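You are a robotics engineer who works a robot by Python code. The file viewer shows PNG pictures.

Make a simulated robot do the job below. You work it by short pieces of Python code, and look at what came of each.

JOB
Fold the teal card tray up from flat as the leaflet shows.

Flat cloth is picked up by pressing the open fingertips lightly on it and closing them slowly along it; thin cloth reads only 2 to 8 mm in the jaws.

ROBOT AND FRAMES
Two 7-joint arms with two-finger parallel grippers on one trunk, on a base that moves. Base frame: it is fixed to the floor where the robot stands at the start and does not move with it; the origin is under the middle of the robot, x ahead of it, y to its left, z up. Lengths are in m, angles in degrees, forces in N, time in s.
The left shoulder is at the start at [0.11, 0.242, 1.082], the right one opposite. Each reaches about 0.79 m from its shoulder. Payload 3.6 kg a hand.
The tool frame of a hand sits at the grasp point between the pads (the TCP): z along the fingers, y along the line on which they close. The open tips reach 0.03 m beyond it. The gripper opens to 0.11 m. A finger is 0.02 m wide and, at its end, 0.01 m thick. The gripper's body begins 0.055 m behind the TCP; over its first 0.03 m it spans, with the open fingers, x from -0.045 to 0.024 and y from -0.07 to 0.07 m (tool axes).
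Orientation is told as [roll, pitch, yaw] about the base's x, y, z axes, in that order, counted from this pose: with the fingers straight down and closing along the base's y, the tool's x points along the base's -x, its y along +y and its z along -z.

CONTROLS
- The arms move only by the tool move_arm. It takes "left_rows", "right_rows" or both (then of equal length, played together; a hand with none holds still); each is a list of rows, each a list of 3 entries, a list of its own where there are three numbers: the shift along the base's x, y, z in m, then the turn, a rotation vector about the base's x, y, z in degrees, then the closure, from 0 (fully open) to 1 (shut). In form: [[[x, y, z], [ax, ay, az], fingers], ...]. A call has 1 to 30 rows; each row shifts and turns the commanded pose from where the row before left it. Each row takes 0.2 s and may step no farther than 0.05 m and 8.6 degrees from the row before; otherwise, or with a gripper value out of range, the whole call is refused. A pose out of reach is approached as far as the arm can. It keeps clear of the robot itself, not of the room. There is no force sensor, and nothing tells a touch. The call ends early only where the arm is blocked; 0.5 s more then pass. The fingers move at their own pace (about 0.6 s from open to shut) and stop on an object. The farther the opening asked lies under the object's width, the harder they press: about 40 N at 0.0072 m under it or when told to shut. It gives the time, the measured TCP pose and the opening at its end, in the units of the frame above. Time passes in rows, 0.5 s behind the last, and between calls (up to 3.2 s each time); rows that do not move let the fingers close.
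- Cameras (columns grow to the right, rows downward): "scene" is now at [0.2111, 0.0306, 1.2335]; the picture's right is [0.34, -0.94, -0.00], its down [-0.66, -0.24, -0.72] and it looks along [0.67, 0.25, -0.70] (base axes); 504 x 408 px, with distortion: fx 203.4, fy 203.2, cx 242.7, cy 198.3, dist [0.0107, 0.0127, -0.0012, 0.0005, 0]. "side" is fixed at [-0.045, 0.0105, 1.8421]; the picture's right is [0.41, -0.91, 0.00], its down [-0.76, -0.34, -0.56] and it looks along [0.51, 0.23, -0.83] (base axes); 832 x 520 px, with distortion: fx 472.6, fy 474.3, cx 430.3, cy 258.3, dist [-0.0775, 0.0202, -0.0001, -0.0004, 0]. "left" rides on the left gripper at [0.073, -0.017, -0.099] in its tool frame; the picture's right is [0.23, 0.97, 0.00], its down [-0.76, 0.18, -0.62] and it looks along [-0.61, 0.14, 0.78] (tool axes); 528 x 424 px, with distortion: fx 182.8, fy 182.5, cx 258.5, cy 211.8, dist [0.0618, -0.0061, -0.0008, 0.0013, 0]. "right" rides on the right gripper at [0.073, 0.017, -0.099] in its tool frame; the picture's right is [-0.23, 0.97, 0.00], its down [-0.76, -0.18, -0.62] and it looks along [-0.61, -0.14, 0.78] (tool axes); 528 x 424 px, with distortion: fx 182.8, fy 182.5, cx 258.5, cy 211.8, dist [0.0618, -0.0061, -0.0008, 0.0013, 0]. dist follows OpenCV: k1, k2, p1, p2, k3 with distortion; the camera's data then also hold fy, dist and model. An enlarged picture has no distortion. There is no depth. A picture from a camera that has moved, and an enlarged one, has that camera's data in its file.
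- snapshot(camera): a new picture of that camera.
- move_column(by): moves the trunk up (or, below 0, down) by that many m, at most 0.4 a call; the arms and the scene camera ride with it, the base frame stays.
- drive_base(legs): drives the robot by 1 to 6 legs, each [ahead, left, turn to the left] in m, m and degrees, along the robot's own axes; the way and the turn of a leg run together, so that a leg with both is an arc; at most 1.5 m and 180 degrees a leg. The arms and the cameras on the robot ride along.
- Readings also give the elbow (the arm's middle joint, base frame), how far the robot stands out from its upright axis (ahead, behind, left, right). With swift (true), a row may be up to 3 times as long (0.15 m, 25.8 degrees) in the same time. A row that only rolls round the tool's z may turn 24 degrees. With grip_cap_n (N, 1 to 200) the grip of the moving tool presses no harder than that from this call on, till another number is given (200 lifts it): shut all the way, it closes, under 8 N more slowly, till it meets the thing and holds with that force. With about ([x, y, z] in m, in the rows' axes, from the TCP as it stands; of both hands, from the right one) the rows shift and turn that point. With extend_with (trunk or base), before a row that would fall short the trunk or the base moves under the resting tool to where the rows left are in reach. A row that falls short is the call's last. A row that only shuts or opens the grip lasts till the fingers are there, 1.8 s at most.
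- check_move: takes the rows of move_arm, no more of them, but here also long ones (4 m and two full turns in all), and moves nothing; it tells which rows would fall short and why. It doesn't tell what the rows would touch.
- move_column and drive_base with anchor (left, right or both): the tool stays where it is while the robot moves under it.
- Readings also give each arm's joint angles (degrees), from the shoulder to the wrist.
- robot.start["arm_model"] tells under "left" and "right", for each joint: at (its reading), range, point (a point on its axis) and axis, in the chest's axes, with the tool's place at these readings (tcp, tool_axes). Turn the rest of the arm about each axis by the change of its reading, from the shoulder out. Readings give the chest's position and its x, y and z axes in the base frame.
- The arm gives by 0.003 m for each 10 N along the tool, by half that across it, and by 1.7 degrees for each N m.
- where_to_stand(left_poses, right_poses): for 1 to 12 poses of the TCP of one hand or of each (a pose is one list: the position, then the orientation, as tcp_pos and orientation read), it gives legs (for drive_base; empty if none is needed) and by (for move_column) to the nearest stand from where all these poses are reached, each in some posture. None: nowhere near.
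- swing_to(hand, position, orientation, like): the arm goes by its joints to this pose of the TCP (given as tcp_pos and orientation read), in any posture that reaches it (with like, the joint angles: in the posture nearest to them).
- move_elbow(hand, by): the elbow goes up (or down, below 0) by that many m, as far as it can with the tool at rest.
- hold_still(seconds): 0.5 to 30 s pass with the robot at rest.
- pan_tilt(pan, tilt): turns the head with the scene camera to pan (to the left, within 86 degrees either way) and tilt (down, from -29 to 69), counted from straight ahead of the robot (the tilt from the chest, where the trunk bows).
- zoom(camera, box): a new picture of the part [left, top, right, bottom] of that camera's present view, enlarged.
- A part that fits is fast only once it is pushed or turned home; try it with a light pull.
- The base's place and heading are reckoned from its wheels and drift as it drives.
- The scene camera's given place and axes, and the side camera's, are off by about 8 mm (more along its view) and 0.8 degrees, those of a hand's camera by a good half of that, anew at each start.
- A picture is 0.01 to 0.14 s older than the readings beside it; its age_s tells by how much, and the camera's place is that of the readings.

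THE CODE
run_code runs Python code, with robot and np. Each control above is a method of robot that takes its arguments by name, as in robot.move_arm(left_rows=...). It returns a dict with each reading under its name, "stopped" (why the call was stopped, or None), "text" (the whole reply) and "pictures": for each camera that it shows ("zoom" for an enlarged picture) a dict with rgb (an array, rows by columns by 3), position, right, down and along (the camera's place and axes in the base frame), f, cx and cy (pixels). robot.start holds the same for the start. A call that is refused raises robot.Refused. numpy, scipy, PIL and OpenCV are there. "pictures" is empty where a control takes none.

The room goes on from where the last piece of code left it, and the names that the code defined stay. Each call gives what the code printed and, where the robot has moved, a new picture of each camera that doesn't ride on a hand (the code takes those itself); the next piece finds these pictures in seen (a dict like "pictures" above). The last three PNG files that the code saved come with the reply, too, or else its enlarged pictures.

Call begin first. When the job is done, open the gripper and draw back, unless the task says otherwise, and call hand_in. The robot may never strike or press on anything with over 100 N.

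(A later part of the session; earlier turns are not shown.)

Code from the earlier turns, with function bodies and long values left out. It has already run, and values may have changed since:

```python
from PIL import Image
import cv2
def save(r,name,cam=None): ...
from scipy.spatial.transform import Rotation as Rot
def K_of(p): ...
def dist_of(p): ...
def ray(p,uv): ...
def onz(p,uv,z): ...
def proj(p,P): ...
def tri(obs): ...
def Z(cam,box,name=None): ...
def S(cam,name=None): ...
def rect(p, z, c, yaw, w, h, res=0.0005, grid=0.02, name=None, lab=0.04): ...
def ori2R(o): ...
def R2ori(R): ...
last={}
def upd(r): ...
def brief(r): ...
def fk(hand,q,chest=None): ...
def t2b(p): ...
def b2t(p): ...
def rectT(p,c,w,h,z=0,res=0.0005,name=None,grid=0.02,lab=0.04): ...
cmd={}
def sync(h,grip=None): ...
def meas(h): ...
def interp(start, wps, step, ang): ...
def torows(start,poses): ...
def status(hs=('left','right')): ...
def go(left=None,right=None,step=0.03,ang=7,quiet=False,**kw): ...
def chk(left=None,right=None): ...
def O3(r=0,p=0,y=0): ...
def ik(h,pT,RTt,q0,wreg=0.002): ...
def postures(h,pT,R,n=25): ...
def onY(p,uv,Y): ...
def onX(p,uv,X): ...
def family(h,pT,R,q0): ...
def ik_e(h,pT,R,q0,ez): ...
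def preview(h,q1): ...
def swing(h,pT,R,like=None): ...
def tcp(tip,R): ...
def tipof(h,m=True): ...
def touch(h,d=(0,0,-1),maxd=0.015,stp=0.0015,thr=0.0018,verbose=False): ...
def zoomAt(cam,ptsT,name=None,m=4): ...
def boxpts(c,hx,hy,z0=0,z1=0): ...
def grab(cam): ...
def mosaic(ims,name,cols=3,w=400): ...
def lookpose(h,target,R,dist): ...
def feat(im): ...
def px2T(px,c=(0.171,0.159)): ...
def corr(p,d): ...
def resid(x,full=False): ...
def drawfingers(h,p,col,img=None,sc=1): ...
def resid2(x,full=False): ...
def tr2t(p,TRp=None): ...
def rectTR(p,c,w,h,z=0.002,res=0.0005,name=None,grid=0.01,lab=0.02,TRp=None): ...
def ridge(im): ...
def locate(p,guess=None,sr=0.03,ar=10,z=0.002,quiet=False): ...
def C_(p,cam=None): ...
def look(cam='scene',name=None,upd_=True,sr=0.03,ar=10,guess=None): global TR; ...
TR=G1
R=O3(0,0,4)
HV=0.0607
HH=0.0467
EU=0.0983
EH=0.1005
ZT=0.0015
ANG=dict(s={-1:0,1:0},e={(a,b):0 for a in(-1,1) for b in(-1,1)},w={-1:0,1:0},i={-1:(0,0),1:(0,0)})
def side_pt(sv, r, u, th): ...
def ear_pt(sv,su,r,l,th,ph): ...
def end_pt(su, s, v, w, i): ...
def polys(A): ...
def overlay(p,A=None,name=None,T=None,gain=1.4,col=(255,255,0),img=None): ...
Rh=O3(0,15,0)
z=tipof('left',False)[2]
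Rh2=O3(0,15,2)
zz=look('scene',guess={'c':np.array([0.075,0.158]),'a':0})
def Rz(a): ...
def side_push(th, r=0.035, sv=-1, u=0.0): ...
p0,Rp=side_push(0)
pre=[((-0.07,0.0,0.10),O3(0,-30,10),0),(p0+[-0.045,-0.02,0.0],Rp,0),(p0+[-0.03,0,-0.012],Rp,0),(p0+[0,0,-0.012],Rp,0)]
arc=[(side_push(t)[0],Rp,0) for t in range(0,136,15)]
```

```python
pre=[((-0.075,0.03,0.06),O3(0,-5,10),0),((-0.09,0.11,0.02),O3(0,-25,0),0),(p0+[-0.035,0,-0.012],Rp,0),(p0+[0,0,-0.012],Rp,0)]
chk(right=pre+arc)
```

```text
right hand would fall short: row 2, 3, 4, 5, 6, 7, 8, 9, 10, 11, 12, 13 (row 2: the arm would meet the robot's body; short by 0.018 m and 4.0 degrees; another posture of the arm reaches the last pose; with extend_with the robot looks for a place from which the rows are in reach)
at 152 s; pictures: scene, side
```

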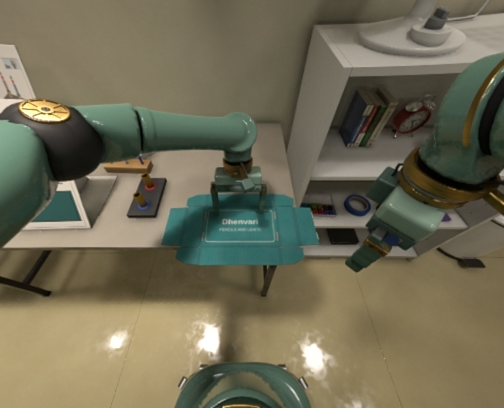

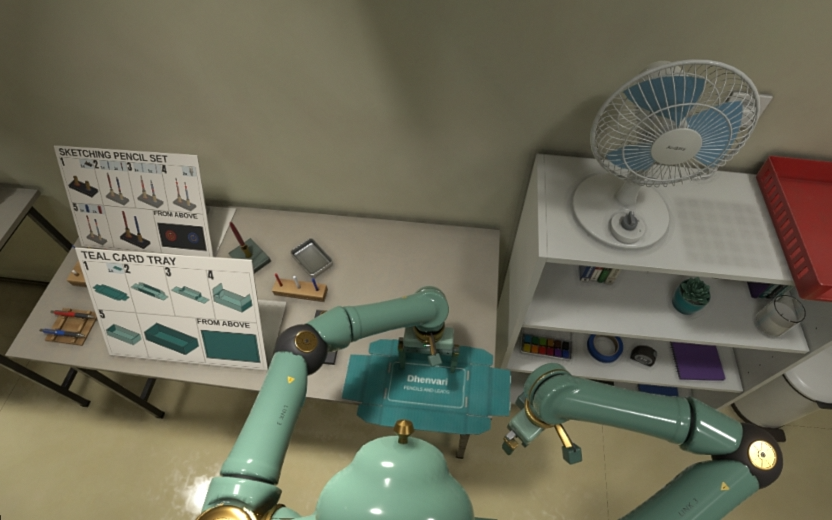

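```python
def rodpose(pc,R,n):
    # pose of a shut 20x20 finger pair whose corner farthest along n lies at pc
    cs=[R@np.array([a*0.01,b*0.009,0]) for a in(-1,1) for b in(-1,1)]
    w=np.array([c@n for c in cs]); w=np.exp((w-w.max())/0.001); c=(np.array(cs)*w[:,None]).sum(0)/w.sum()
    return tcp(np.array(pc)-c,R)
for o in [(0,-45,40),(-25,-40,0),(-30,-35,0),(0,-30,0),(0,-50,55)]:
    Rp=O3(*o); print(o,Rp[:,2],Rp[:,0])
    p0=rodpose((-0.026,0.14,-0.012),Rp,np.array([0.7,0,0.7]))
    w=[((-0.075,0.0,0.06),O3(0,-5,25),1),(p0+[-0.03,0,-0.0],Rp,1),(p0,Rp,1),(p0+[0.01,0,0.04],Rp,1),(p0+[0.06,0,0.04],Rp,1)]
    chk(right=w)
```

```text
(0, -45, 40) [ 0.5417  0.4545 -0.7071] [-0.5417 -0.4545 -0.7071]
every row is in reach
(-25, -40, 0) [ 0.5826 -0.4226 -0.6943] [-0.766   0.     -0.6428]
right hand would fall short: row 2, 3, 4 (row 2: the arm would meet the robot's body; short by 0.085 m and 27.0 degrees; another posture of the arm reaches the last pose; with extend_with the robot looks for a place from which the rows are in reach)
(-30, -35, 0) [ 0.4967 -0.5    -0.7094] [-0.8192  0.     -0.5736]
right hand would fall short: row 2, 3 (row 2: the arm would meet the robot's body; short by 0.075 m and 23.0 degrees; another posture of the arm reaches the last pose; with extend_with the robot looks for a place from which the rows are in reach)
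(0, -30, 0) [ 0.5    0.    -0.866] [-0.866  0.    -0.5  ]
right hand would fall short: row 2 (row 2: the arm would meet the robot's body; short by 0.037 m and 9.0 degrees; another posture of the arm reaches the last pose; with extend_with the robot looks for a place from which the rows are in reach)
(0, -50, 55) [ 0.4394  0.6275 -0.6428] [-0.3687 -0.5265 -0.766 ]
right hand would fall short: row 2 (row 2: joint 4 at its end (1 is at the shoulder); short by 0.096 m and 39.0 degrees; another posture of the arm reaches the last pose; with extend_with the robot looks for a place from which the rows are in reach)
at 152 s; pictures: scene, side
```

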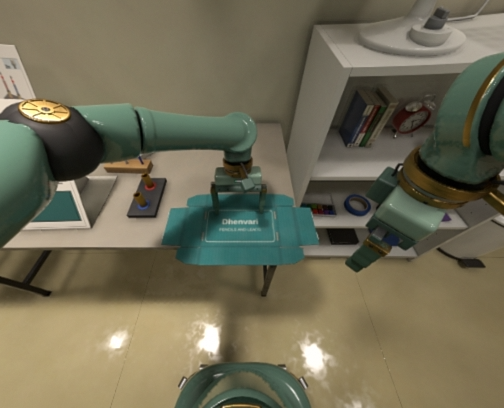

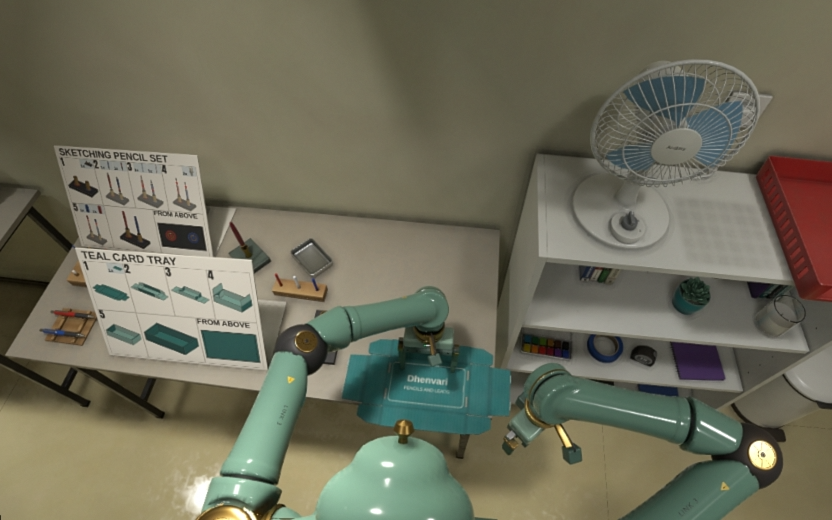

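```python
def side_push(th,r=0.035,u=0.0,roll=28):
    Rp=Rz(TR['a'])@O3(roll,-45,0); t=np.radians(th)
    if th<45: pc=side_pt(-1,HH,u,th)+0.015*np.array([0.707,0,-0.707])
    else: pc=side_pt(-1,0.0317+(r-0.0317)*min(1,(th-45)/45),u,th)
    pc=pc+0.001*np.array([-np.sin(t),0,-np.cos(t)])
    return rodpose(tr2t(pc),Rp,Rz(TR['a'])@np.array([1,0,0.2])),Rp
p0,Rp=side_push(0,u=-0.01)
pre=[((-0.075,0.0,0.06),O3(0,-5,25),1),(p0+[-0.03,-0.02,-0.008],Rp,1),(p0+[0,0,-0.01],Rp,1)]
arc=[(side_push(t,u=-0.01)[0],Rp,1) for t in range(0,136,15)]
chk(right=pre+arc)
```

```text
right hand would fall short: row 2 (row 2: joint 4 at its end (1 is at the shoulder); short by 0.104 m and 37.0 degrees; another posture of the arm reaches the last pose; with extend_with the robot looks for a place from which the rows are in reach)
at 152 s; pictures: scene, side
```

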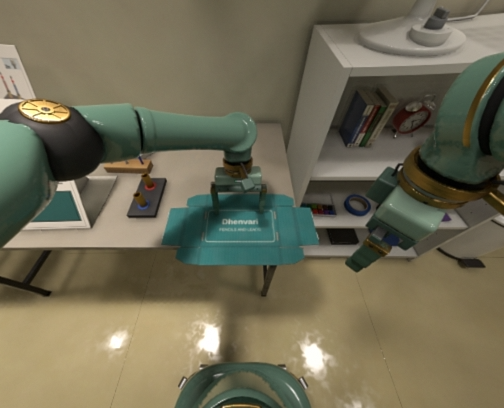

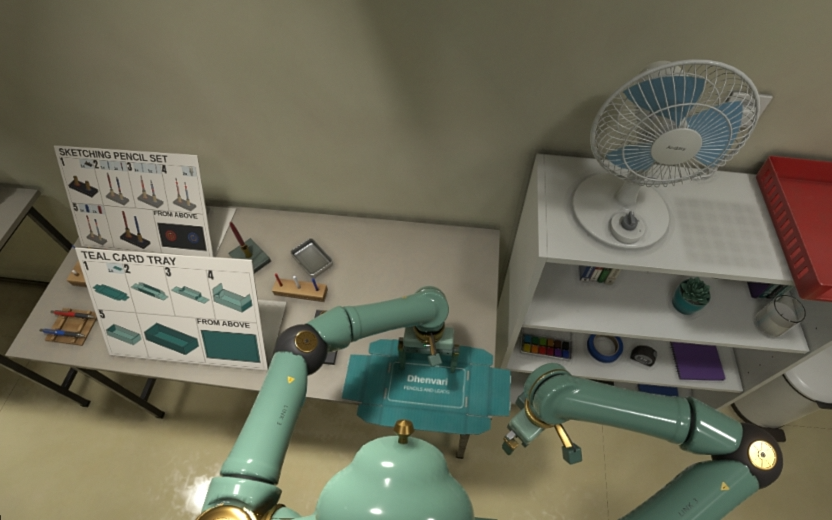

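```python
pre=[((-0.075,0.0,0.06),O3(0,-5,25),1),((-0.075,0.10,0.01),O3(12,-20,10),1),(p0+[-0.018,0,-0.012],Rp,1),(p0+[0,0,-0.01],Rp,1)]
print(p0)
chk(right=pre+arc)
```

```text
[-0.0562  0.1382  0.0045]
every row is in reach
at 152 s; pictures: scene, side
```

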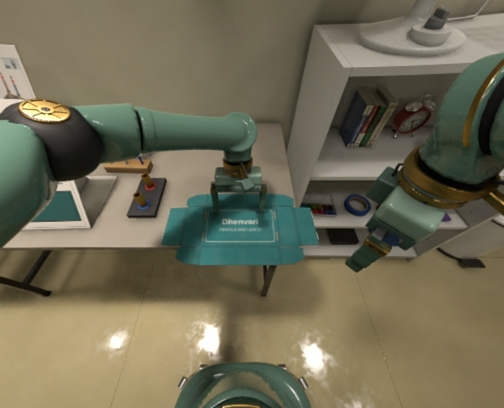

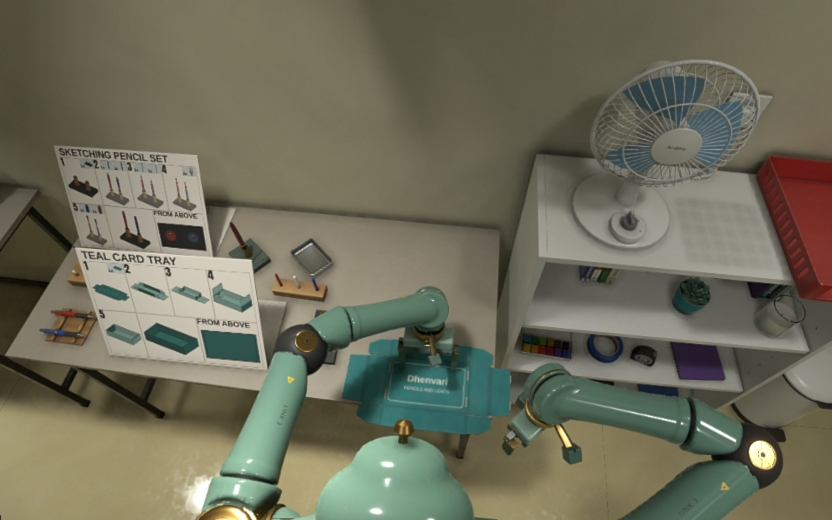

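```python
ok=go(right=pre,step=0.02,ang=5)
if ok:
    go(right=[(side_push(t,u=-0.01)[0],Rp,1) for t in range(0,46,5)],step=0.004)
status()
ANG['s'][-1]=45
zz=look('scene'); overlay(zz,name='a.png');
pr=C_(S('right'),'right'); overlay(pr,name='b.png');
pl=C_(Z('left',[130,20,390,228]),'left'); overlay(pl,name='c.png');
```

```text
right meas [-56.5 140.2  -5.3] [ 28.  -44.8   0.4] err [-0.3  2.   0.2] rot [-0.   0.2  0.1] w 0.0 q [69.0, 29.0, -113.5, 131.2, 14.2, -88.9, 136.7]
right meas [-46.5 139.6  40.3] [ 27.9 -44.8   0.4] err [-3.3  1.3  2.5] rot [-0.1  0.2  0. ] w 0.0 q [73.7, 29.9, -109.2, 136.9, 23.6, -92.6, 135.3]
left meas [116.2 158.   35.2] [ 0.2 14.8  1.9] err [ 1.5 -0.3  4.2] rot [ 0.2 -0.2 -0.2] w 0.1098 q [103.0, 1.2, -114.0, 61.3, 140.6, -91.0, 82.8]
right meas [-46.5 139.6  40.3] [ 27.9 -44.8   0.4] err [-3.3  1.3  2.5] rot [-0.1  0.2  0. ] w 0.0 q [73.7, 29.9, -109.2, 136.9, 23.6, -92.6, 135.3]
tray [ 79.7 155.1] 0.4 score 0.32
at 161 s; pictures: scene, side, a.png, b.png, c.png
```

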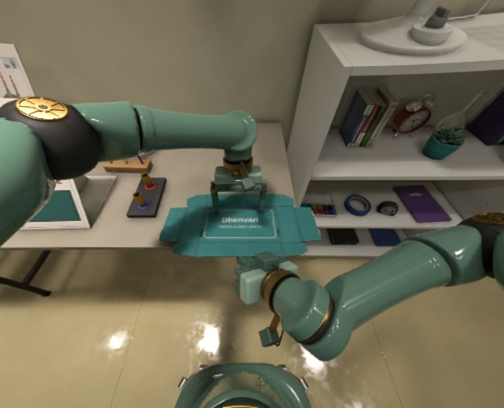

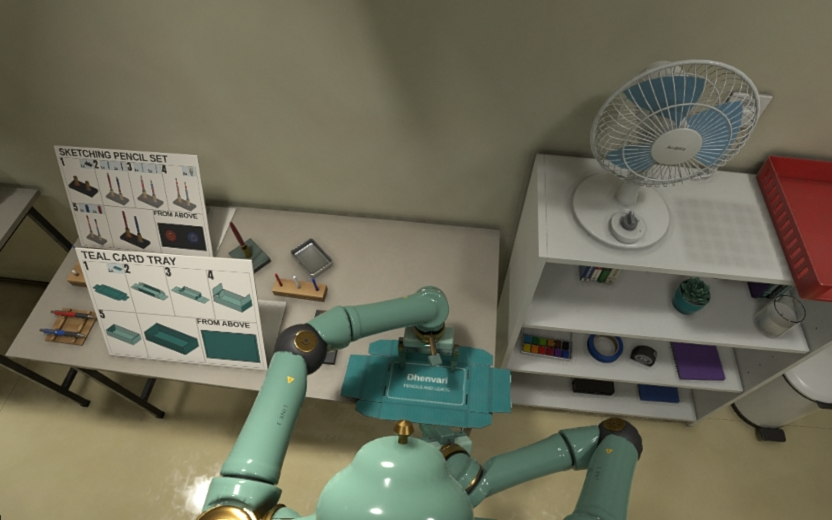

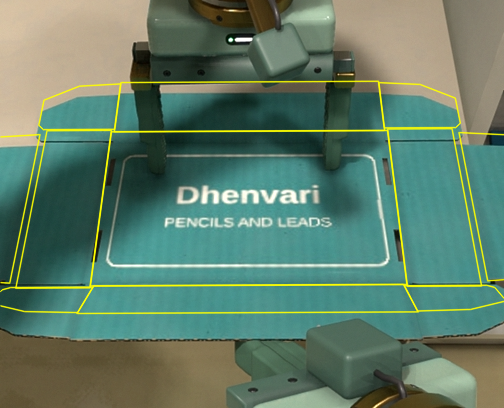

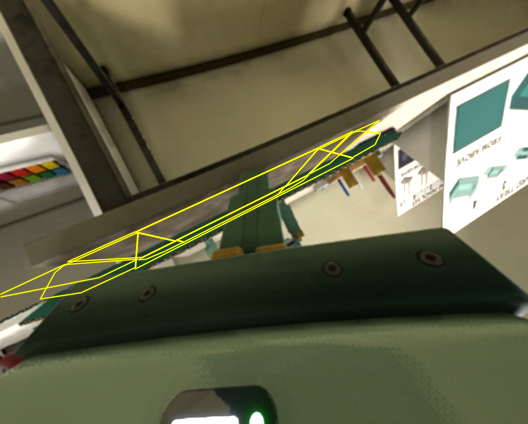

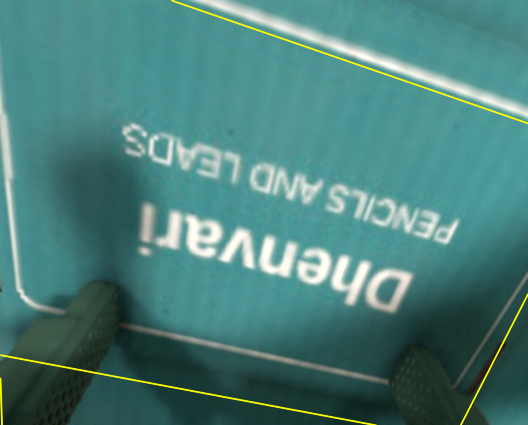

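```python
TR={'c':np.array([0.0692,0.1552]),'a':0.3}
go(right=[(side_push(t,u=-0.01)[0],Rp,1) for t in range(40,-1,-10)]+[(p0+[-0.008,0,-0.012],Rp,1)],step=0.006)
ANG['s'][-1]=0
zz=look('scene'); overlay(zz,name='a.png');
Rh=O3(0,20,0)
tp=tr2t((-0.028,0,0))
go(left=[(cmd['left'][0]+[0,0,0.015],None,0),(tcp((tp[0],tp[1],0.02),Rh),Rh,0),(tcp((tp[0],tp[1],0.010),Rh),Rh,0)])
touch('left',stp=0.001)
go(left=[(cmd['left'][0]+[0,0,-0.0035],None,0)])
zz=look('scene'); overlay(zz,name='b.png');
```

```text
right meas [-63.5 139.9  -6.5] [ 28.  -44.8   0.3] err [0.8 1.6 1. ] rot [-0.   0.2  0. ] w 0.0 q [68.6, 28.6, -114.5, 131.6, 13.8, -90.4, 137.8]
tray [ 68.6 155.3] 0.2 score 1.07
left meas [ 50.3 155.8  37.7] [ 0.  19.6 -0.1] err [-0.5  0.6 -0.5] rot [-0.  -0.4 -0.1] w 0.1098 q [104.5, 5.7, -114.2, 77.6, 140.6, -88.3, 89.7]
touch left tip [ 39.3 155.9   5.3] press mm 1.8
left meas [ 49.5 155.9  33.2] [-0.1 19.8 -0. ] err [-1.3  0.7  4.5] rot [-0.1 -0.2  0. ] w 0.1098 q [103.7, 5.3, -114.2, 76.8, 140.2, -88.2, 89.3]
tray [ 68.  155.3] 0.3 score 0.89
at 169 s; pictures: scene, side, a.png, b.png
```

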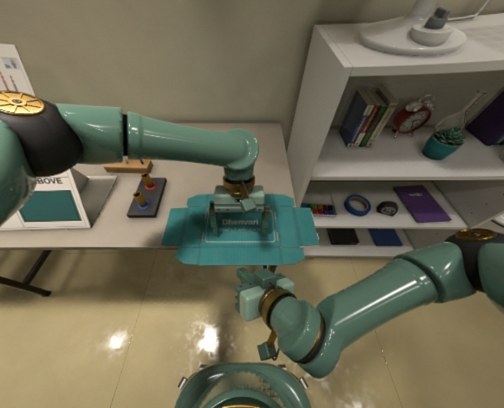

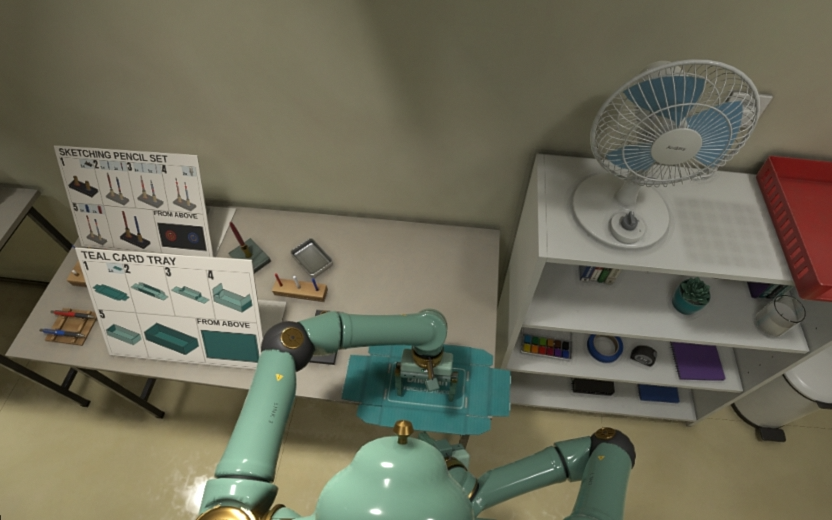

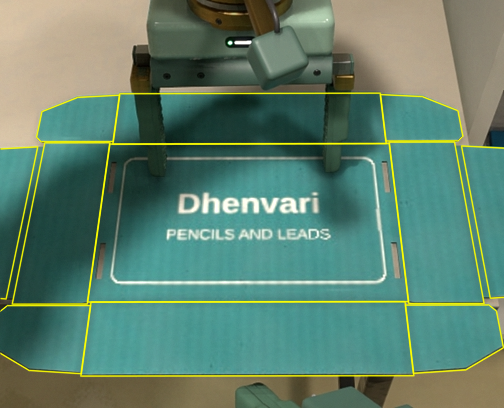

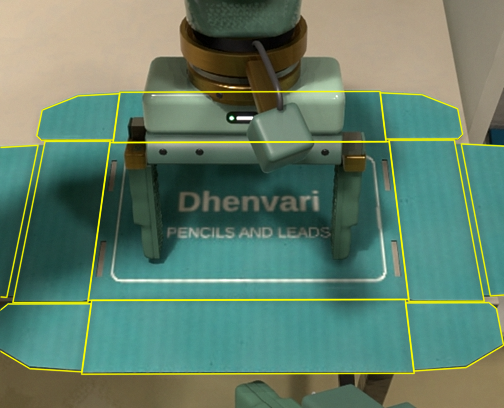

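```python
p0,Rp=side_push(0,u=-0.01)
chk(right=[(side_push(t,u=-0.01)[0],Rp,1) for t in range(0,136,15)])
go(right=[(p0+[0,0,-0.008],Rp,1)]+[(side_push(t,u=-0.01)[0],Rp,1) for t in range(0,46,5)],step=0.004)
upd(robot.hold_still(seconds=1));status()
ANG['s'][-1]=45
zz=look('scene'); overlay(zz,name='a.png');
```

```text
every row is in reach
right meas [-46.2 140.6  38.1] [ 28.  -44.7   0.5] err [-1.8  2.1  0.3] rot [-0.   0.3  0.2] w 0.0 q [73.2, 29.9, -108.9, 136.7, 23.4, -92.5, 134.9]
left meas [ 51.1 156.2  34.2] [-0.1 19.6  0.1] err [0.2 1.  5.5] rot [-0.1 -0.4  0.1] w 0.1098 q [103.9, 5.4, -114.2, 76.8, 140.2, -88.1, 89.5]
right meas [-46.1 140.6  38.2] [ 27.9 -44.9   0.5] err [-1.7  2.2  0.4] rot [-0.1  0.1  0.1] w 0.0 q [73.2, 29.9, -108.9, 136.7, 23.4, -92.5, 134.9]
tray [ 68.9 155. ] 0.4 score 0.88
at 174 s; pictures: scene, side, a.png
```

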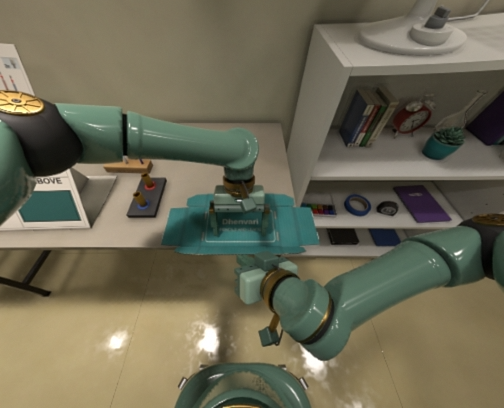

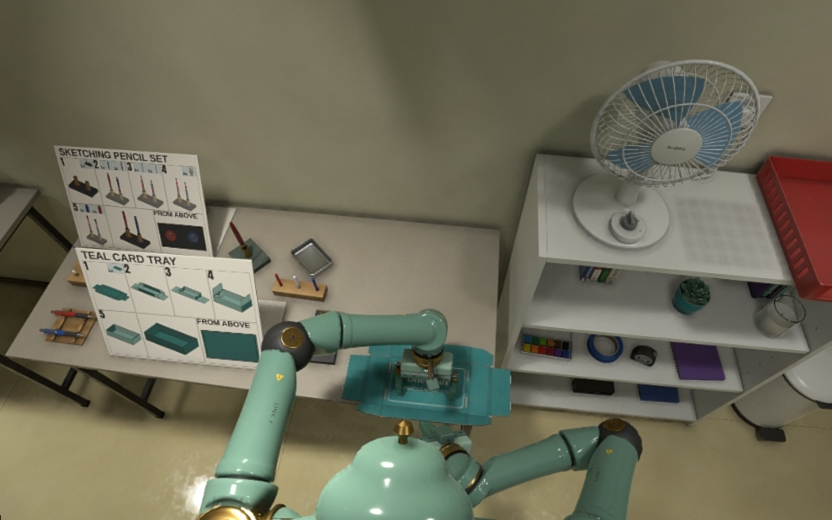

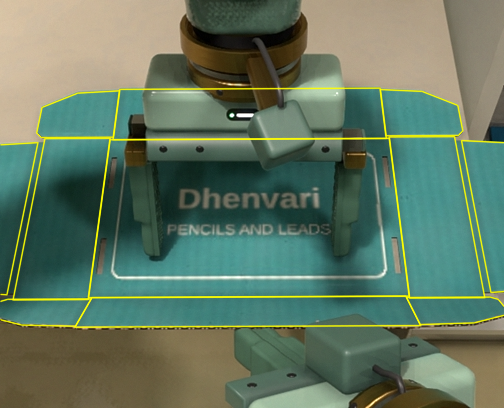

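```python
go(right=[(side_push(t,u=-0.01)[0],Rp,1) for t in range(50,101,5)],step=0.004)
upd(robot.hold_still(seconds=1));status()
ANG['s'][-1]=100
zz=look('scene'); overlay(zz,name='a.png');
go(right=[(side_push(t,u=-0.01)[0],Rp,1) for t in range(90,44,-10)]+[(side_push(45,u=-0.01)[0]+[-0.015,0,0],Rp,1)],step=0.006)
upd(robot.hold_still(seconds=1))
zz=look('scene'); img=None
for t,c in((60,(255,0,0)),(75,(255,255,0)),(90,(255,255,255))):
    ANG['s'][-1]=t; img=overlay(zz,img=img,col=c)
Image.fromarray(img).save('b.png');Image.fromarray(zz['rgb']).save('c.png')
```

```text
right meas [-17.2 139.9  52.1] [ 27.9 -44.8   0.4] err [-1.9  1.7  1.4] rot [-0.1  0.2  0. ] w 0.0 q [77.9, 31.0, -107.0, 134.8, 27.0, -87.1, 132.4]
left meas [ 51.3 155.8  33.7] [-0.1 19.5  0.2] err [0.5 0.6 5. ] rot [-0.1 -0.5  0.2] w 0.1097 q [104.4, 5.0, -115.2, 76.6, 140.8, -87.1, 88.7]
right meas [-17.  139.9  52.1] [ 27.9 -44.8   0.4] err [-1.6  1.8  1.4] rot [-0.1  0.2  0. ] w 0.0 q [77.9, 31.0, -107.0, 134.7, 26.9, -87.1, 132.4]
tray [ 69.8 154.7] 0.3 score 0.6
right meas [-58.1 140.1  37. ] [ 28.  -44.9   0.3] err [-0.5  2.3 -0.8] rot [-0.   0.1  0. ] w 0.0 q [72.3, 29.3, -110.1, 137.9, 22.9, -95.4, 136.6]
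tray [ 69.7 154.7] 0.4 score 0.88
at 182 s; pictures: scene, side, a.png, b.png, c.png
```

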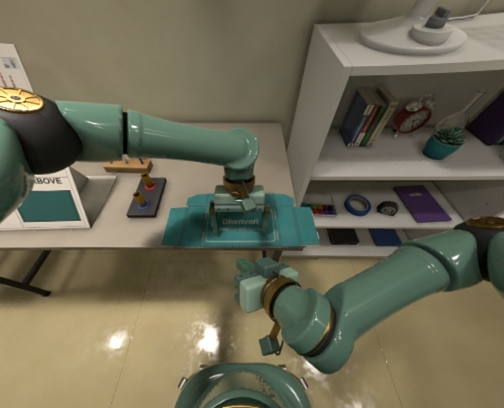

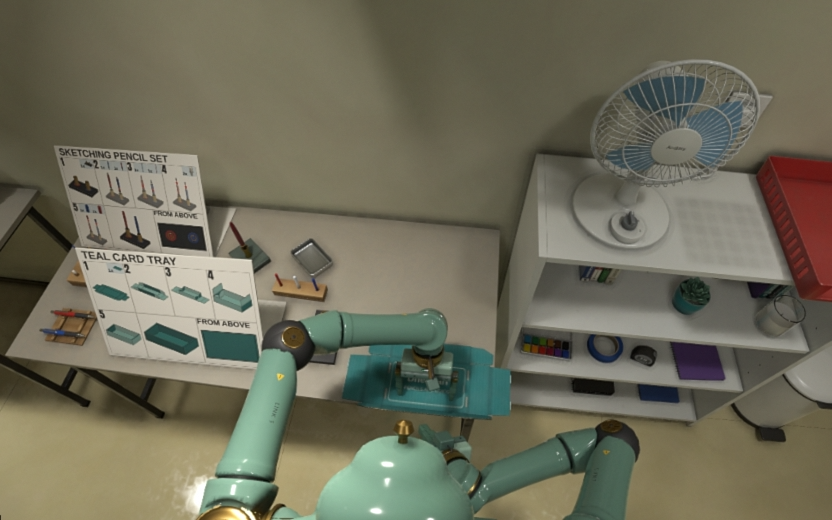

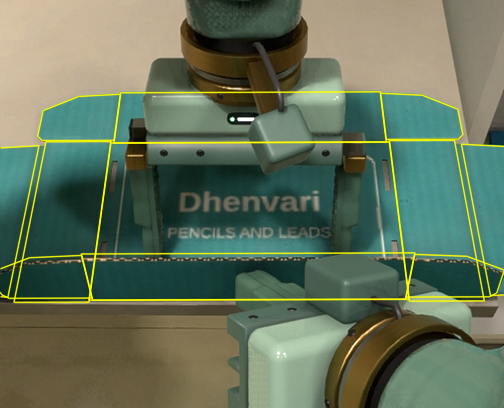

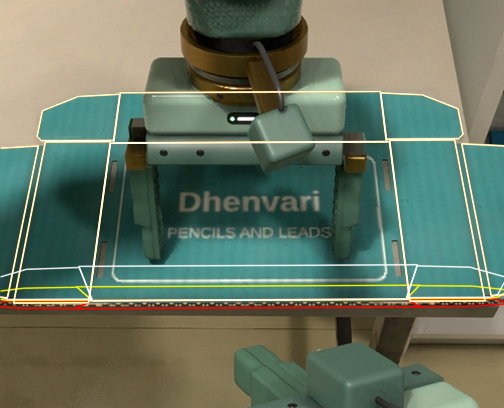

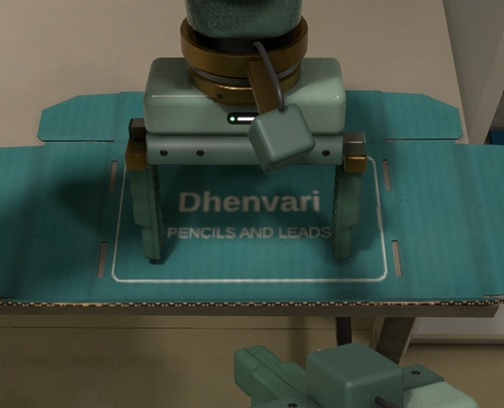

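```python
c0=cmd['left'][0].copy()
go(left=[(c0+[0,0,0.012],None,0),(c0+[0.012,0,0.012],None,0),(c0+[0.012,0,-0.0005],None,0,3)],quiet=True)
def wall_angle(p,sv,uv,T=None):
    # angle of the side wall from a pixel on its top edge
    best=None
    for th in np.arange(0,180,0.25):
        a,b=proj(p,[t2b(tr2t(side_pt(sv,HH,u,th),T)) for u in(-0.1,0.1)]); d=(b-a)/np.linalg.norm(b-a); q=np.array(uv)-a
        e=abs(d[0]*q[1]-d[1]*q[0])
        if best is None or e<best[0]: best=(e,th)
    return best[1]
def fan(p,key,k,vals,name):
    img=None;old=ANG[key][k]
    for t,c in zip(vals,((255,0,0),(255,255,0),(255,255,255))):
        ANG[key][k]=t; img=overlay(p,img=img,col=c)
    ANG[key][k]=old; Image.fromarray(img).save(name)
chk(right=[(side_push(t,u=-0.01)[0],Rp,1) for t in range(45,136,15)])
go(right=[(side_push(t,u=-0.01)[0],Rp,1) for t in range(50,126,5)],step=0.006)
upd(robot.hold_still(seconds=1));status()
zz=look('scene'); fan(zz,'s',-1,(110,120,130),'a.png')
go(right=[(side_push(t,u=-0.01)[0],Rp,1) for t in range(115,44,-10)]+[(side_push(45,u=-0.01)[0]+[-0.015,0,0],Rp,1)],step=0.01)
upd(robot.hold_still(seconds=1))
zz=look('scene'); fan(zz,'s',-1,(70,80,90),'b.png')
```

```text
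every row is in reach
right meas [ -2.6 138.6  45.7] [ 28.  -45.2   0.3] err [-2.3  0.7  0.4] rot [ 0.  -0.2  0. ] w 0.0 q [79.0, 31.5, -107.1, 132.3, 25.9, -83.1, 130.9]
left meas [ 61.7 155.7  33.9] [ 0.  19.8  0.1] err [-1.1  0.6  5.7] rot [ 0.  -0.2  0.1] w 0.1098 q [103.8, 4.2, -114.7, 73.1, 142.0, -89.2, 87.1]
right meas [ -2.6 138.6  45.7] [ 28.  -45.2   0.3] err [-2.3  0.7  0.4] rot [ 0.  -0.2  0. ] w 0.0 q [79.0, 31.5, -107.1, 132.3, 25.9, -83.1, 130.9]
tray [ 69.7 154.6] 0.5 score 0.74
right meas [-58.5 138.4  39.3] [ 28.  -45.    0.4] err [-0.8  1.   1.5] rot [0.  0.  0.1] w 0.0 q [72.0, 29.5, -109.9, 138.4, 22.9, -95.9, 136.5]
tray [ 70.  154.7] 0.1 score 0.67
at 191 s; pictures: scene, side, a.png, b.png
```

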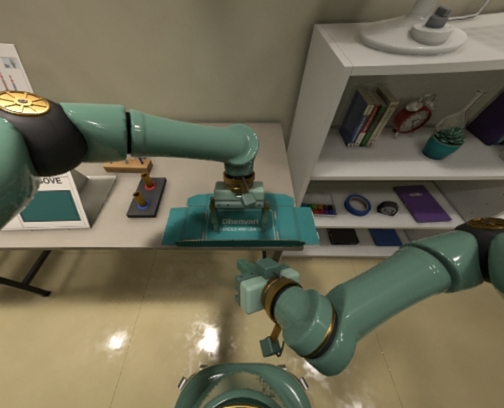

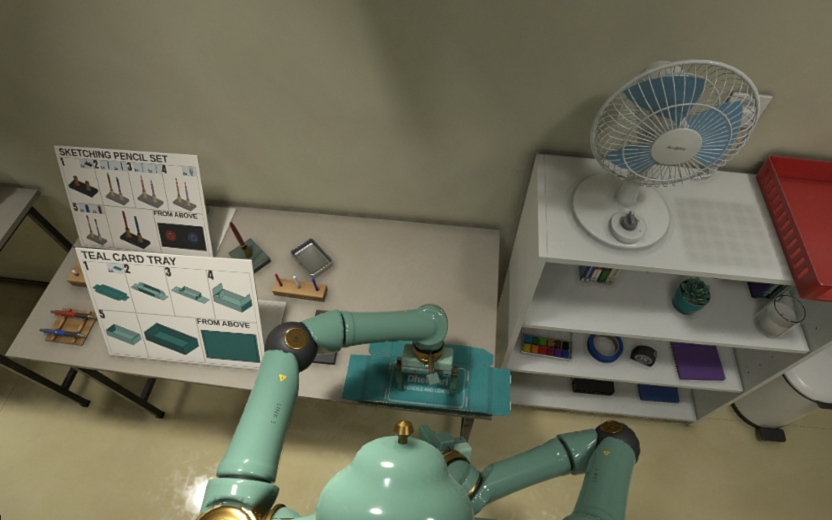

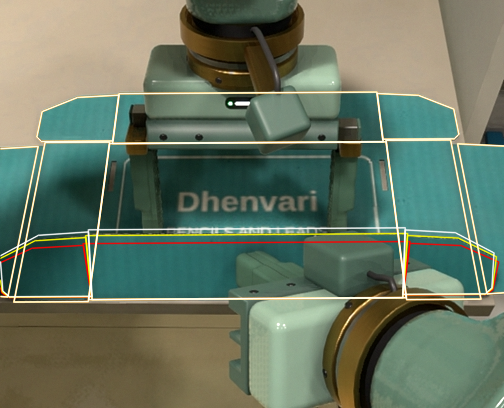

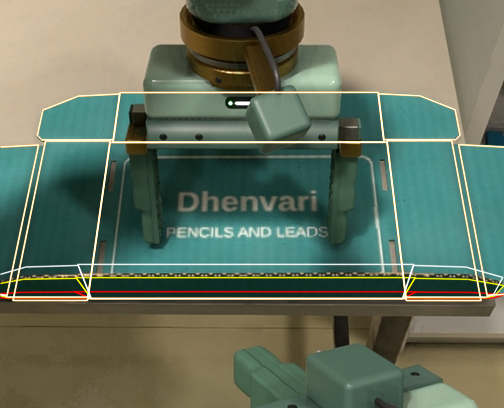

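```python
go(right=[(side_push(t,u=-0.01)[0],Rp,1) for t in list(range(60,126,10))+[126,129,131]],step=0.008)
upd(robot.hold_still(seconds=1));status()
go(right=[(side_push(t,u=-0.01)[0],Rp,1) for t in range(115,44,-10)]+[(side_push(45,u=-0.01)[0]+[-0.015,0,0],Rp,1)],step=0.01)
upd(robot.hold_still(seconds=3))
zz=look('scene'); fan(zz,'s',-1,(80,85,90),'b.png')
z2=C_(zoomAt('scene',[tr2t((a,b,c)) for a in(-0.08,-0.03) for b in(-0.17,-0.07) for c in(0,0.05)]));fan(z2,'s',-1,(80,85,90),'a.png')
```

```text
right meas [  0.6 139.9  44.2] [ 28.1 -45.1   0.3] err [-2.2  1.6  1. ] rot [ 0.1 -0.1  0.1] w 0.0 q [79.8, 31.3, -107.8, 131.3, 25.5, -81.7, 131.1]
left meas [ 61.9 155.6  33.9] [ 0.  19.8  0.1] err [-0.9  0.4  5.7] rot [ 0.  -0.2  0.1] w 0.1098 q [103.8, 4.2, -114.7, 73.1, 142.0, -89.2, 87.1]
right meas [  0.6 139.8  44.1] [ 28.1 -45.1   0.3] err [-2.1  1.5  0.9] rot [ 0.1 -0.1  0.1] w 0.0 q [79.8, 31.3, -107.8, 131.3, 25.4, -81.6, 131.0]
right meas [-59.5 138.5  37.7] [ 28.  -45.    0.3] err [-2.   0.2 -0.1] rot [ 0.  0. -0.] w 0.0 q [71.8, 29.7, -109.8, 138.3, 22.6, -95.5, 136.2]
tray [ 69.9 154.6] 0.4 score 0.83
at 200 s; pictures: scene, side, b.png, a.png
```

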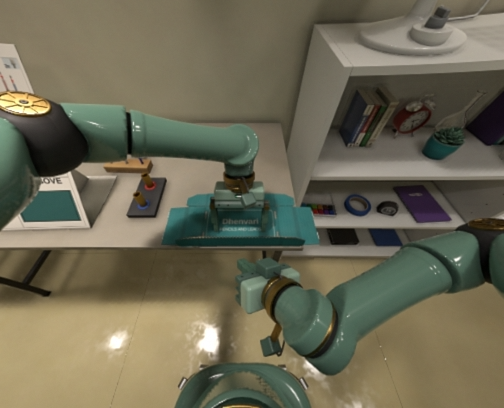

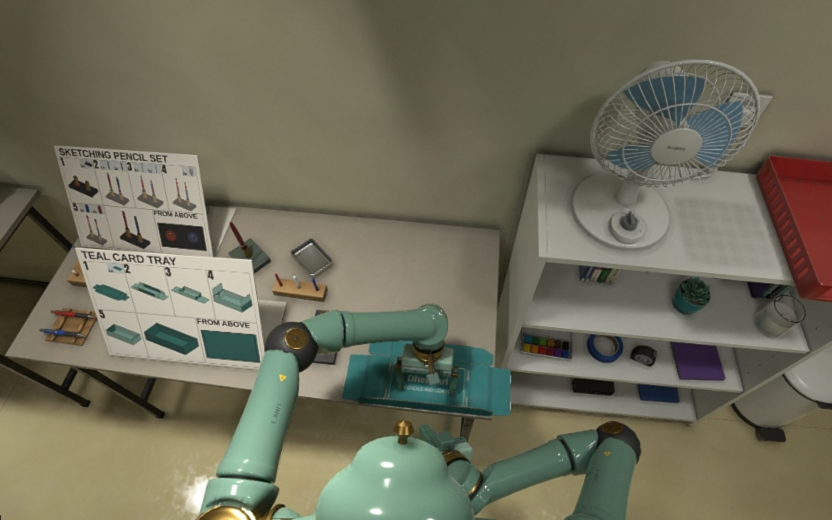

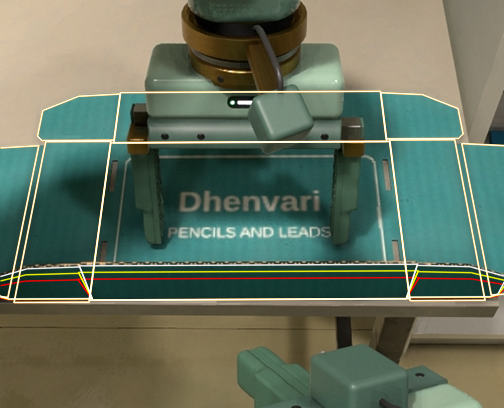

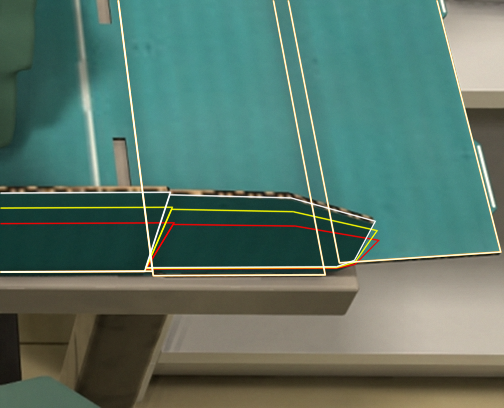

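```python
ANG['s'][-1]=91
go(right=[((-0.085,0.10,0.04),O3(12,-20,10),1),((-0.085,0.0,0.07),O3(0,-5,25),1),((-0.06,-0.10,0.12),O3(0,0,45),1)])
def Oy(y,r=0,p=0): return O3(r,p,y)
g=tr2t((-HV,0,0)); Rg=O3(0,0,-90+TR['a'])
go(left=[(cmd['left'][0]+[0,0,0.06],None,0),((0.04,0.155,0.11),O3(0,0,-45),0.6),((g[0],g[1],0.10),Rg,0.65)])
go(left=[((g[0],g[1],0.043),Rg,0.65)],step=0.015)
pl=C_(S('left'),'left'); overlay(pl,name='a.png');
zz=look('scene',upd_=False); overlay(zz,name='b.png');
```

```text
right meas [ -61.8 -100.9  118.3] [-0.2  0.  45.1] err [-1.8 -0.9 -1.7] rot [-0.1 -0.1  0.1] w 0.0 q [103.6, 67.6, -97.4, 141.8, 115.3, -102.8, 61.9]
left meas [  9.5 155.2  98. ] [  0.   -0.2 -89.7] err [ 0.3  1.1 -2. ] rot [-0.2 -0.  -0.1] w 0.0384 q [105.6, 14.0, -100.7, 107.4, 116.5, -95.3, 32.3]
left meas [  9.6 155.1  41.3] [ -0.   -0.2 -89.6] err [ 0.4  1.  -1.7] rot [-0.2 -0.  -0. ] w 0.0384 q [98.4, 13.2, -103.7, 104.3, 107.5, -91.8, 30.3]
tray [ 81.5 154.7] 0.5 score 0.33
at 209 s; pictures: scene, side, a.png, b.png
```

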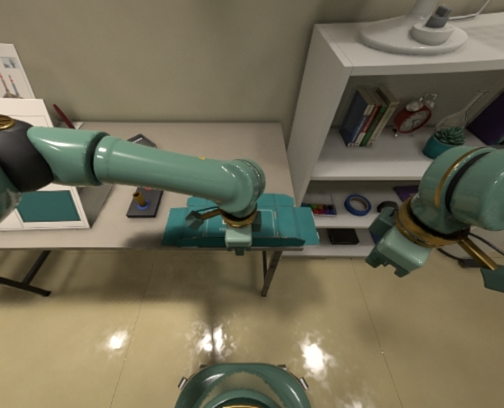

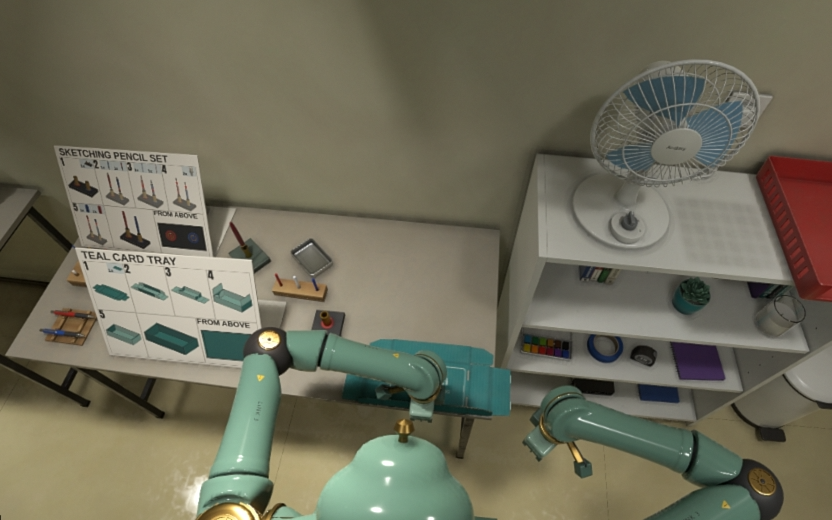

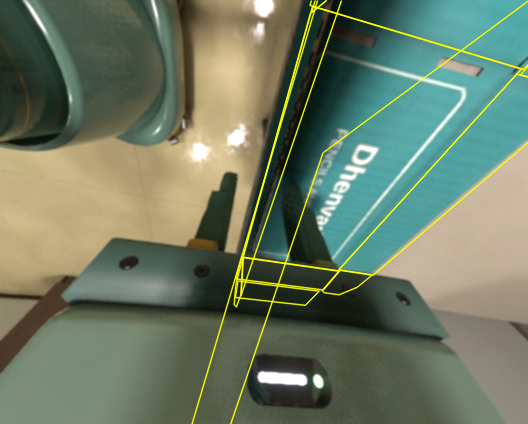

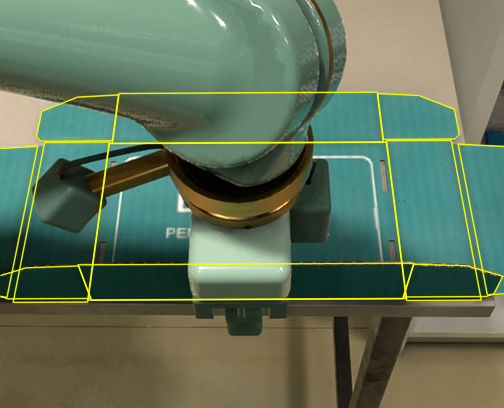

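```python
upd(robot.hold_still(seconds=1.5));status()
pl=C_(Z('left',[200,0,520,258]),'left'); overlay(pl,name='a.png'); Image.fromarray(np.clip(pl['rgb']*1.5,0,255).astype(np.uint8)).save('b.png')
zz=look('side',upd_=False)
```

```text
left meas [  9.7 155.1  41.6] [ -0.   -0.2 -89.6] err [ 0.5  0.9 -1.4] rot [-0.2 -0.  -0. ] w 0.0384 q [98.5, 13.2, -103.6, 104.3, 107.5, -91.8, 30.3]
right meas [ -59.7 -100.6  116.9] [ 0.  0. 45.] err [ 0.3 -0.6 -3.1] rot [ 0.  0. -0.] w 0.0 q [103.6, 67.6, -97.4, 141.9, 115.2, -102.8, 62.1]
tray [ 72.  154.8] -0.2 score 0.31
at 210 s; pictures: scene, side, a.png, b.png
```

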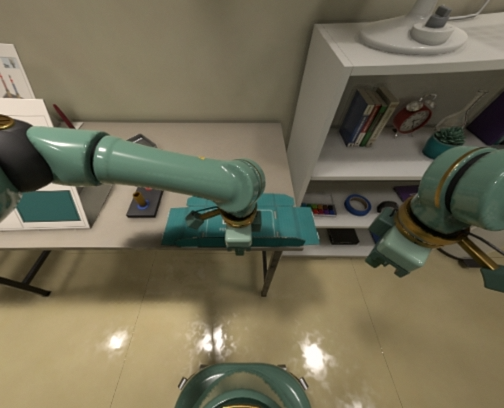

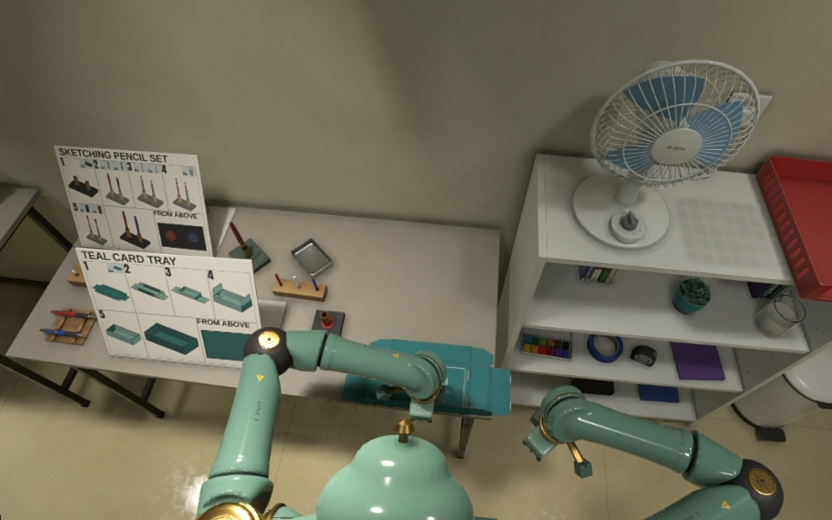

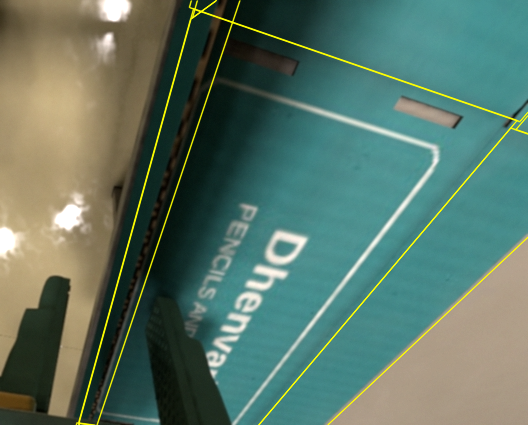

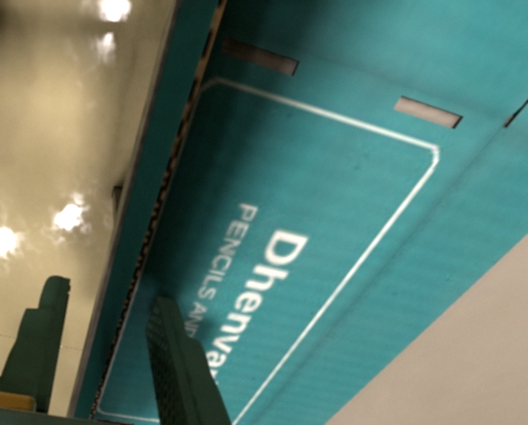

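```python
go(left=[(cmd['left'][0]+[-0.002,0,0],None,0.8),(None,None,1.0,5)],grip_cap_n=20)
go(left=[(cmd['left'][0]+[0.0,0,0.010],None,1.0)],step=0.004)
upd(robot.hold_still(seconds=1))
z1=C_(zoomAt('scene',[tr2t((a,b,c)) for a in(-0.11,0.11) for b in(-0.21,0.21) for c in(0,0.05)]));overlay(z1,name='a.png')
pr=C_(S('right'),'right'); overlay(pr,name='b.png');
pl=C_(S('left'),'left'); overlay(pl,name='c.png');
```

```text
left meas [  7.6 155.   41.2] [  0.   -0.1 -89.9] err [ 0.4  0.8 -1.8] rot [-0.1 -0.  -0.3] w 0.0013 q [98.5, 13.2, -103.8, 104.8, 107.4, -91.8, 30.4]
left meas [  5.4 154.1  51.5] [  0.   -0.1 -89.9] err [-1.8 -0.1 -1.5] rot [-0.1 -0.  -0.3] w 0.0013 q [99.8, 13.1, -103.3, 105.4, 109.0, -92.4, 30.9]
at 216 s; pictures: scene, side, a.png, b.png, c.png
```

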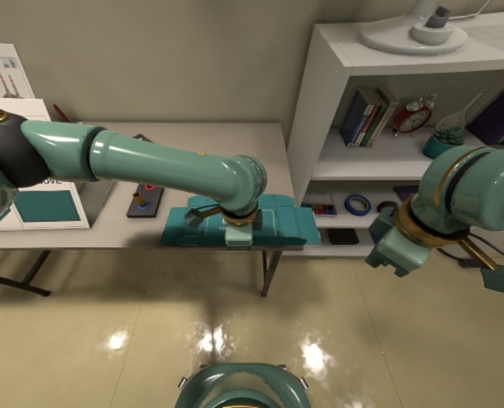

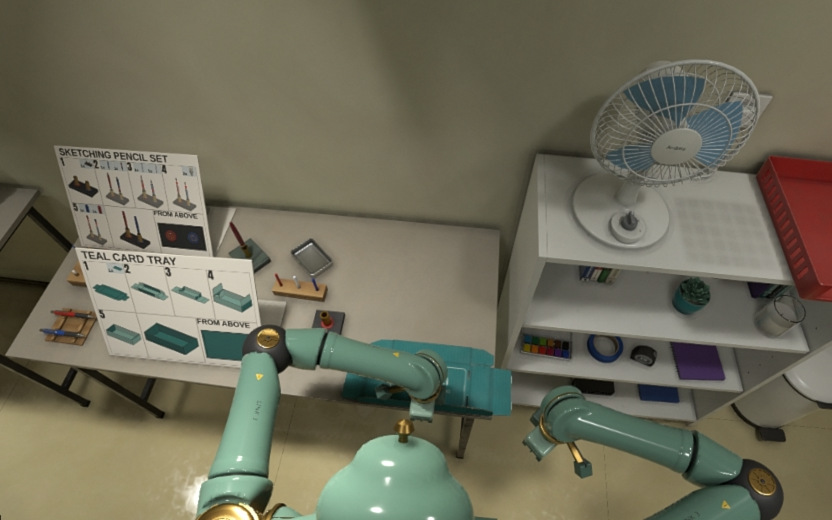

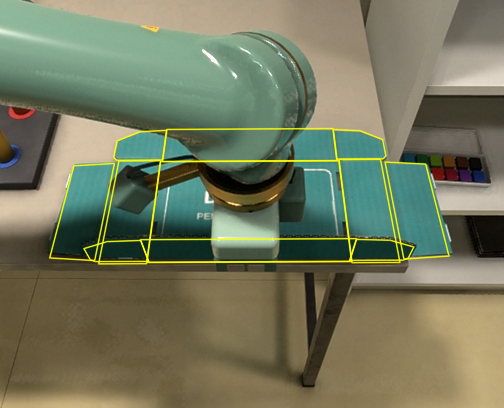

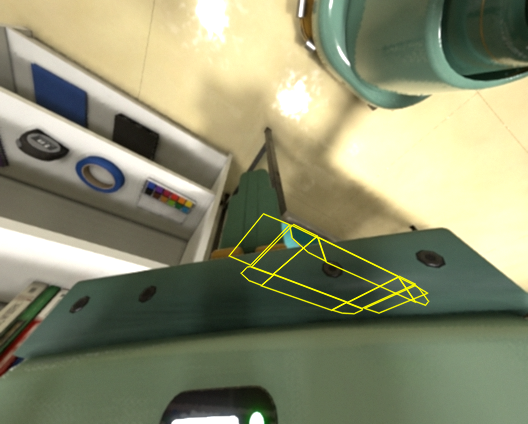

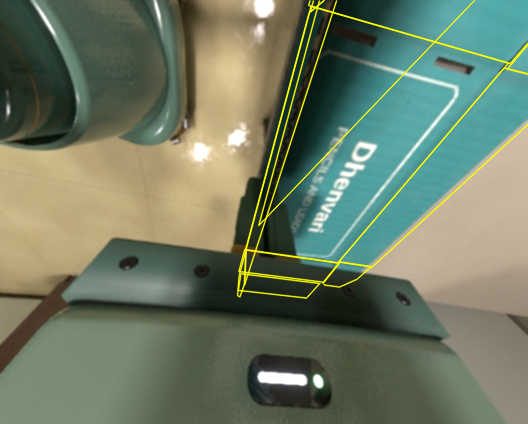

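```python
go(left=[(cmd['left'][0]+[0.0,0,0.030],None,1.0)],step=0.008)
upd(robot.hold_still(seconds=1))
def overlay3(p,fn,A=None,img=None,col=(255,255,0),gain=1.4):
    img=np.clip(p['rgb']*gain,0,255).astype(np.uint8).copy() if img is None else img
    for poly in polys(A or ANG):
        Q=np.array([t2b(fn(np.array(q,float))) for q in poly])
        if ((Q-p['position'])@p['along']).min()<0.02: continue
        uv=proj(p,Q)
        if np.abs(uv).max()>5000: continue
        cv2.polylines(img,[np.round(uv*16).astype(np.int32)],True,col,1,cv2.LINE_AA,4)
    return img
def sagfn(s):
    def fn(q):
        q=q+[HV,0,0]; q=Rot.from_euler('y',s,degrees=True).apply(q); return tr2t(q-[HV,0,0])+[-0.001,0,0.04]
    return fn
z1=C_(zoomAt('scene',[tr2t((a,b,c)) for a in(-0.07,0.13) for b in(-0.21,0.0) for c in(0,0.09)]))
pl=C_(Z('left',[280,0,528,200]),'left')
for p,n in((z1,'a.png'),(pl,'b.png')):
    img=None
    for s,c in((0,(255,0,0)),(5,(255,255,0)),(10,(255,255,255))): img=overlay3(p,sagfn(s),img=img,col=c)
    Image.fromarray(img).save(n)
```

```text
left meas [  8.  153.1  82.3] [  0.   -0.1 -89.9] err [ 0.8 -1.  -0.7] rot [-0.1 -0.  -0.3] w 0.0013 q [103.7, 13.5, -101.9, 106.8, 113.8, -94.0, 31.6]
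at 218 s; pictures: scene, side, a.png, b.png
```

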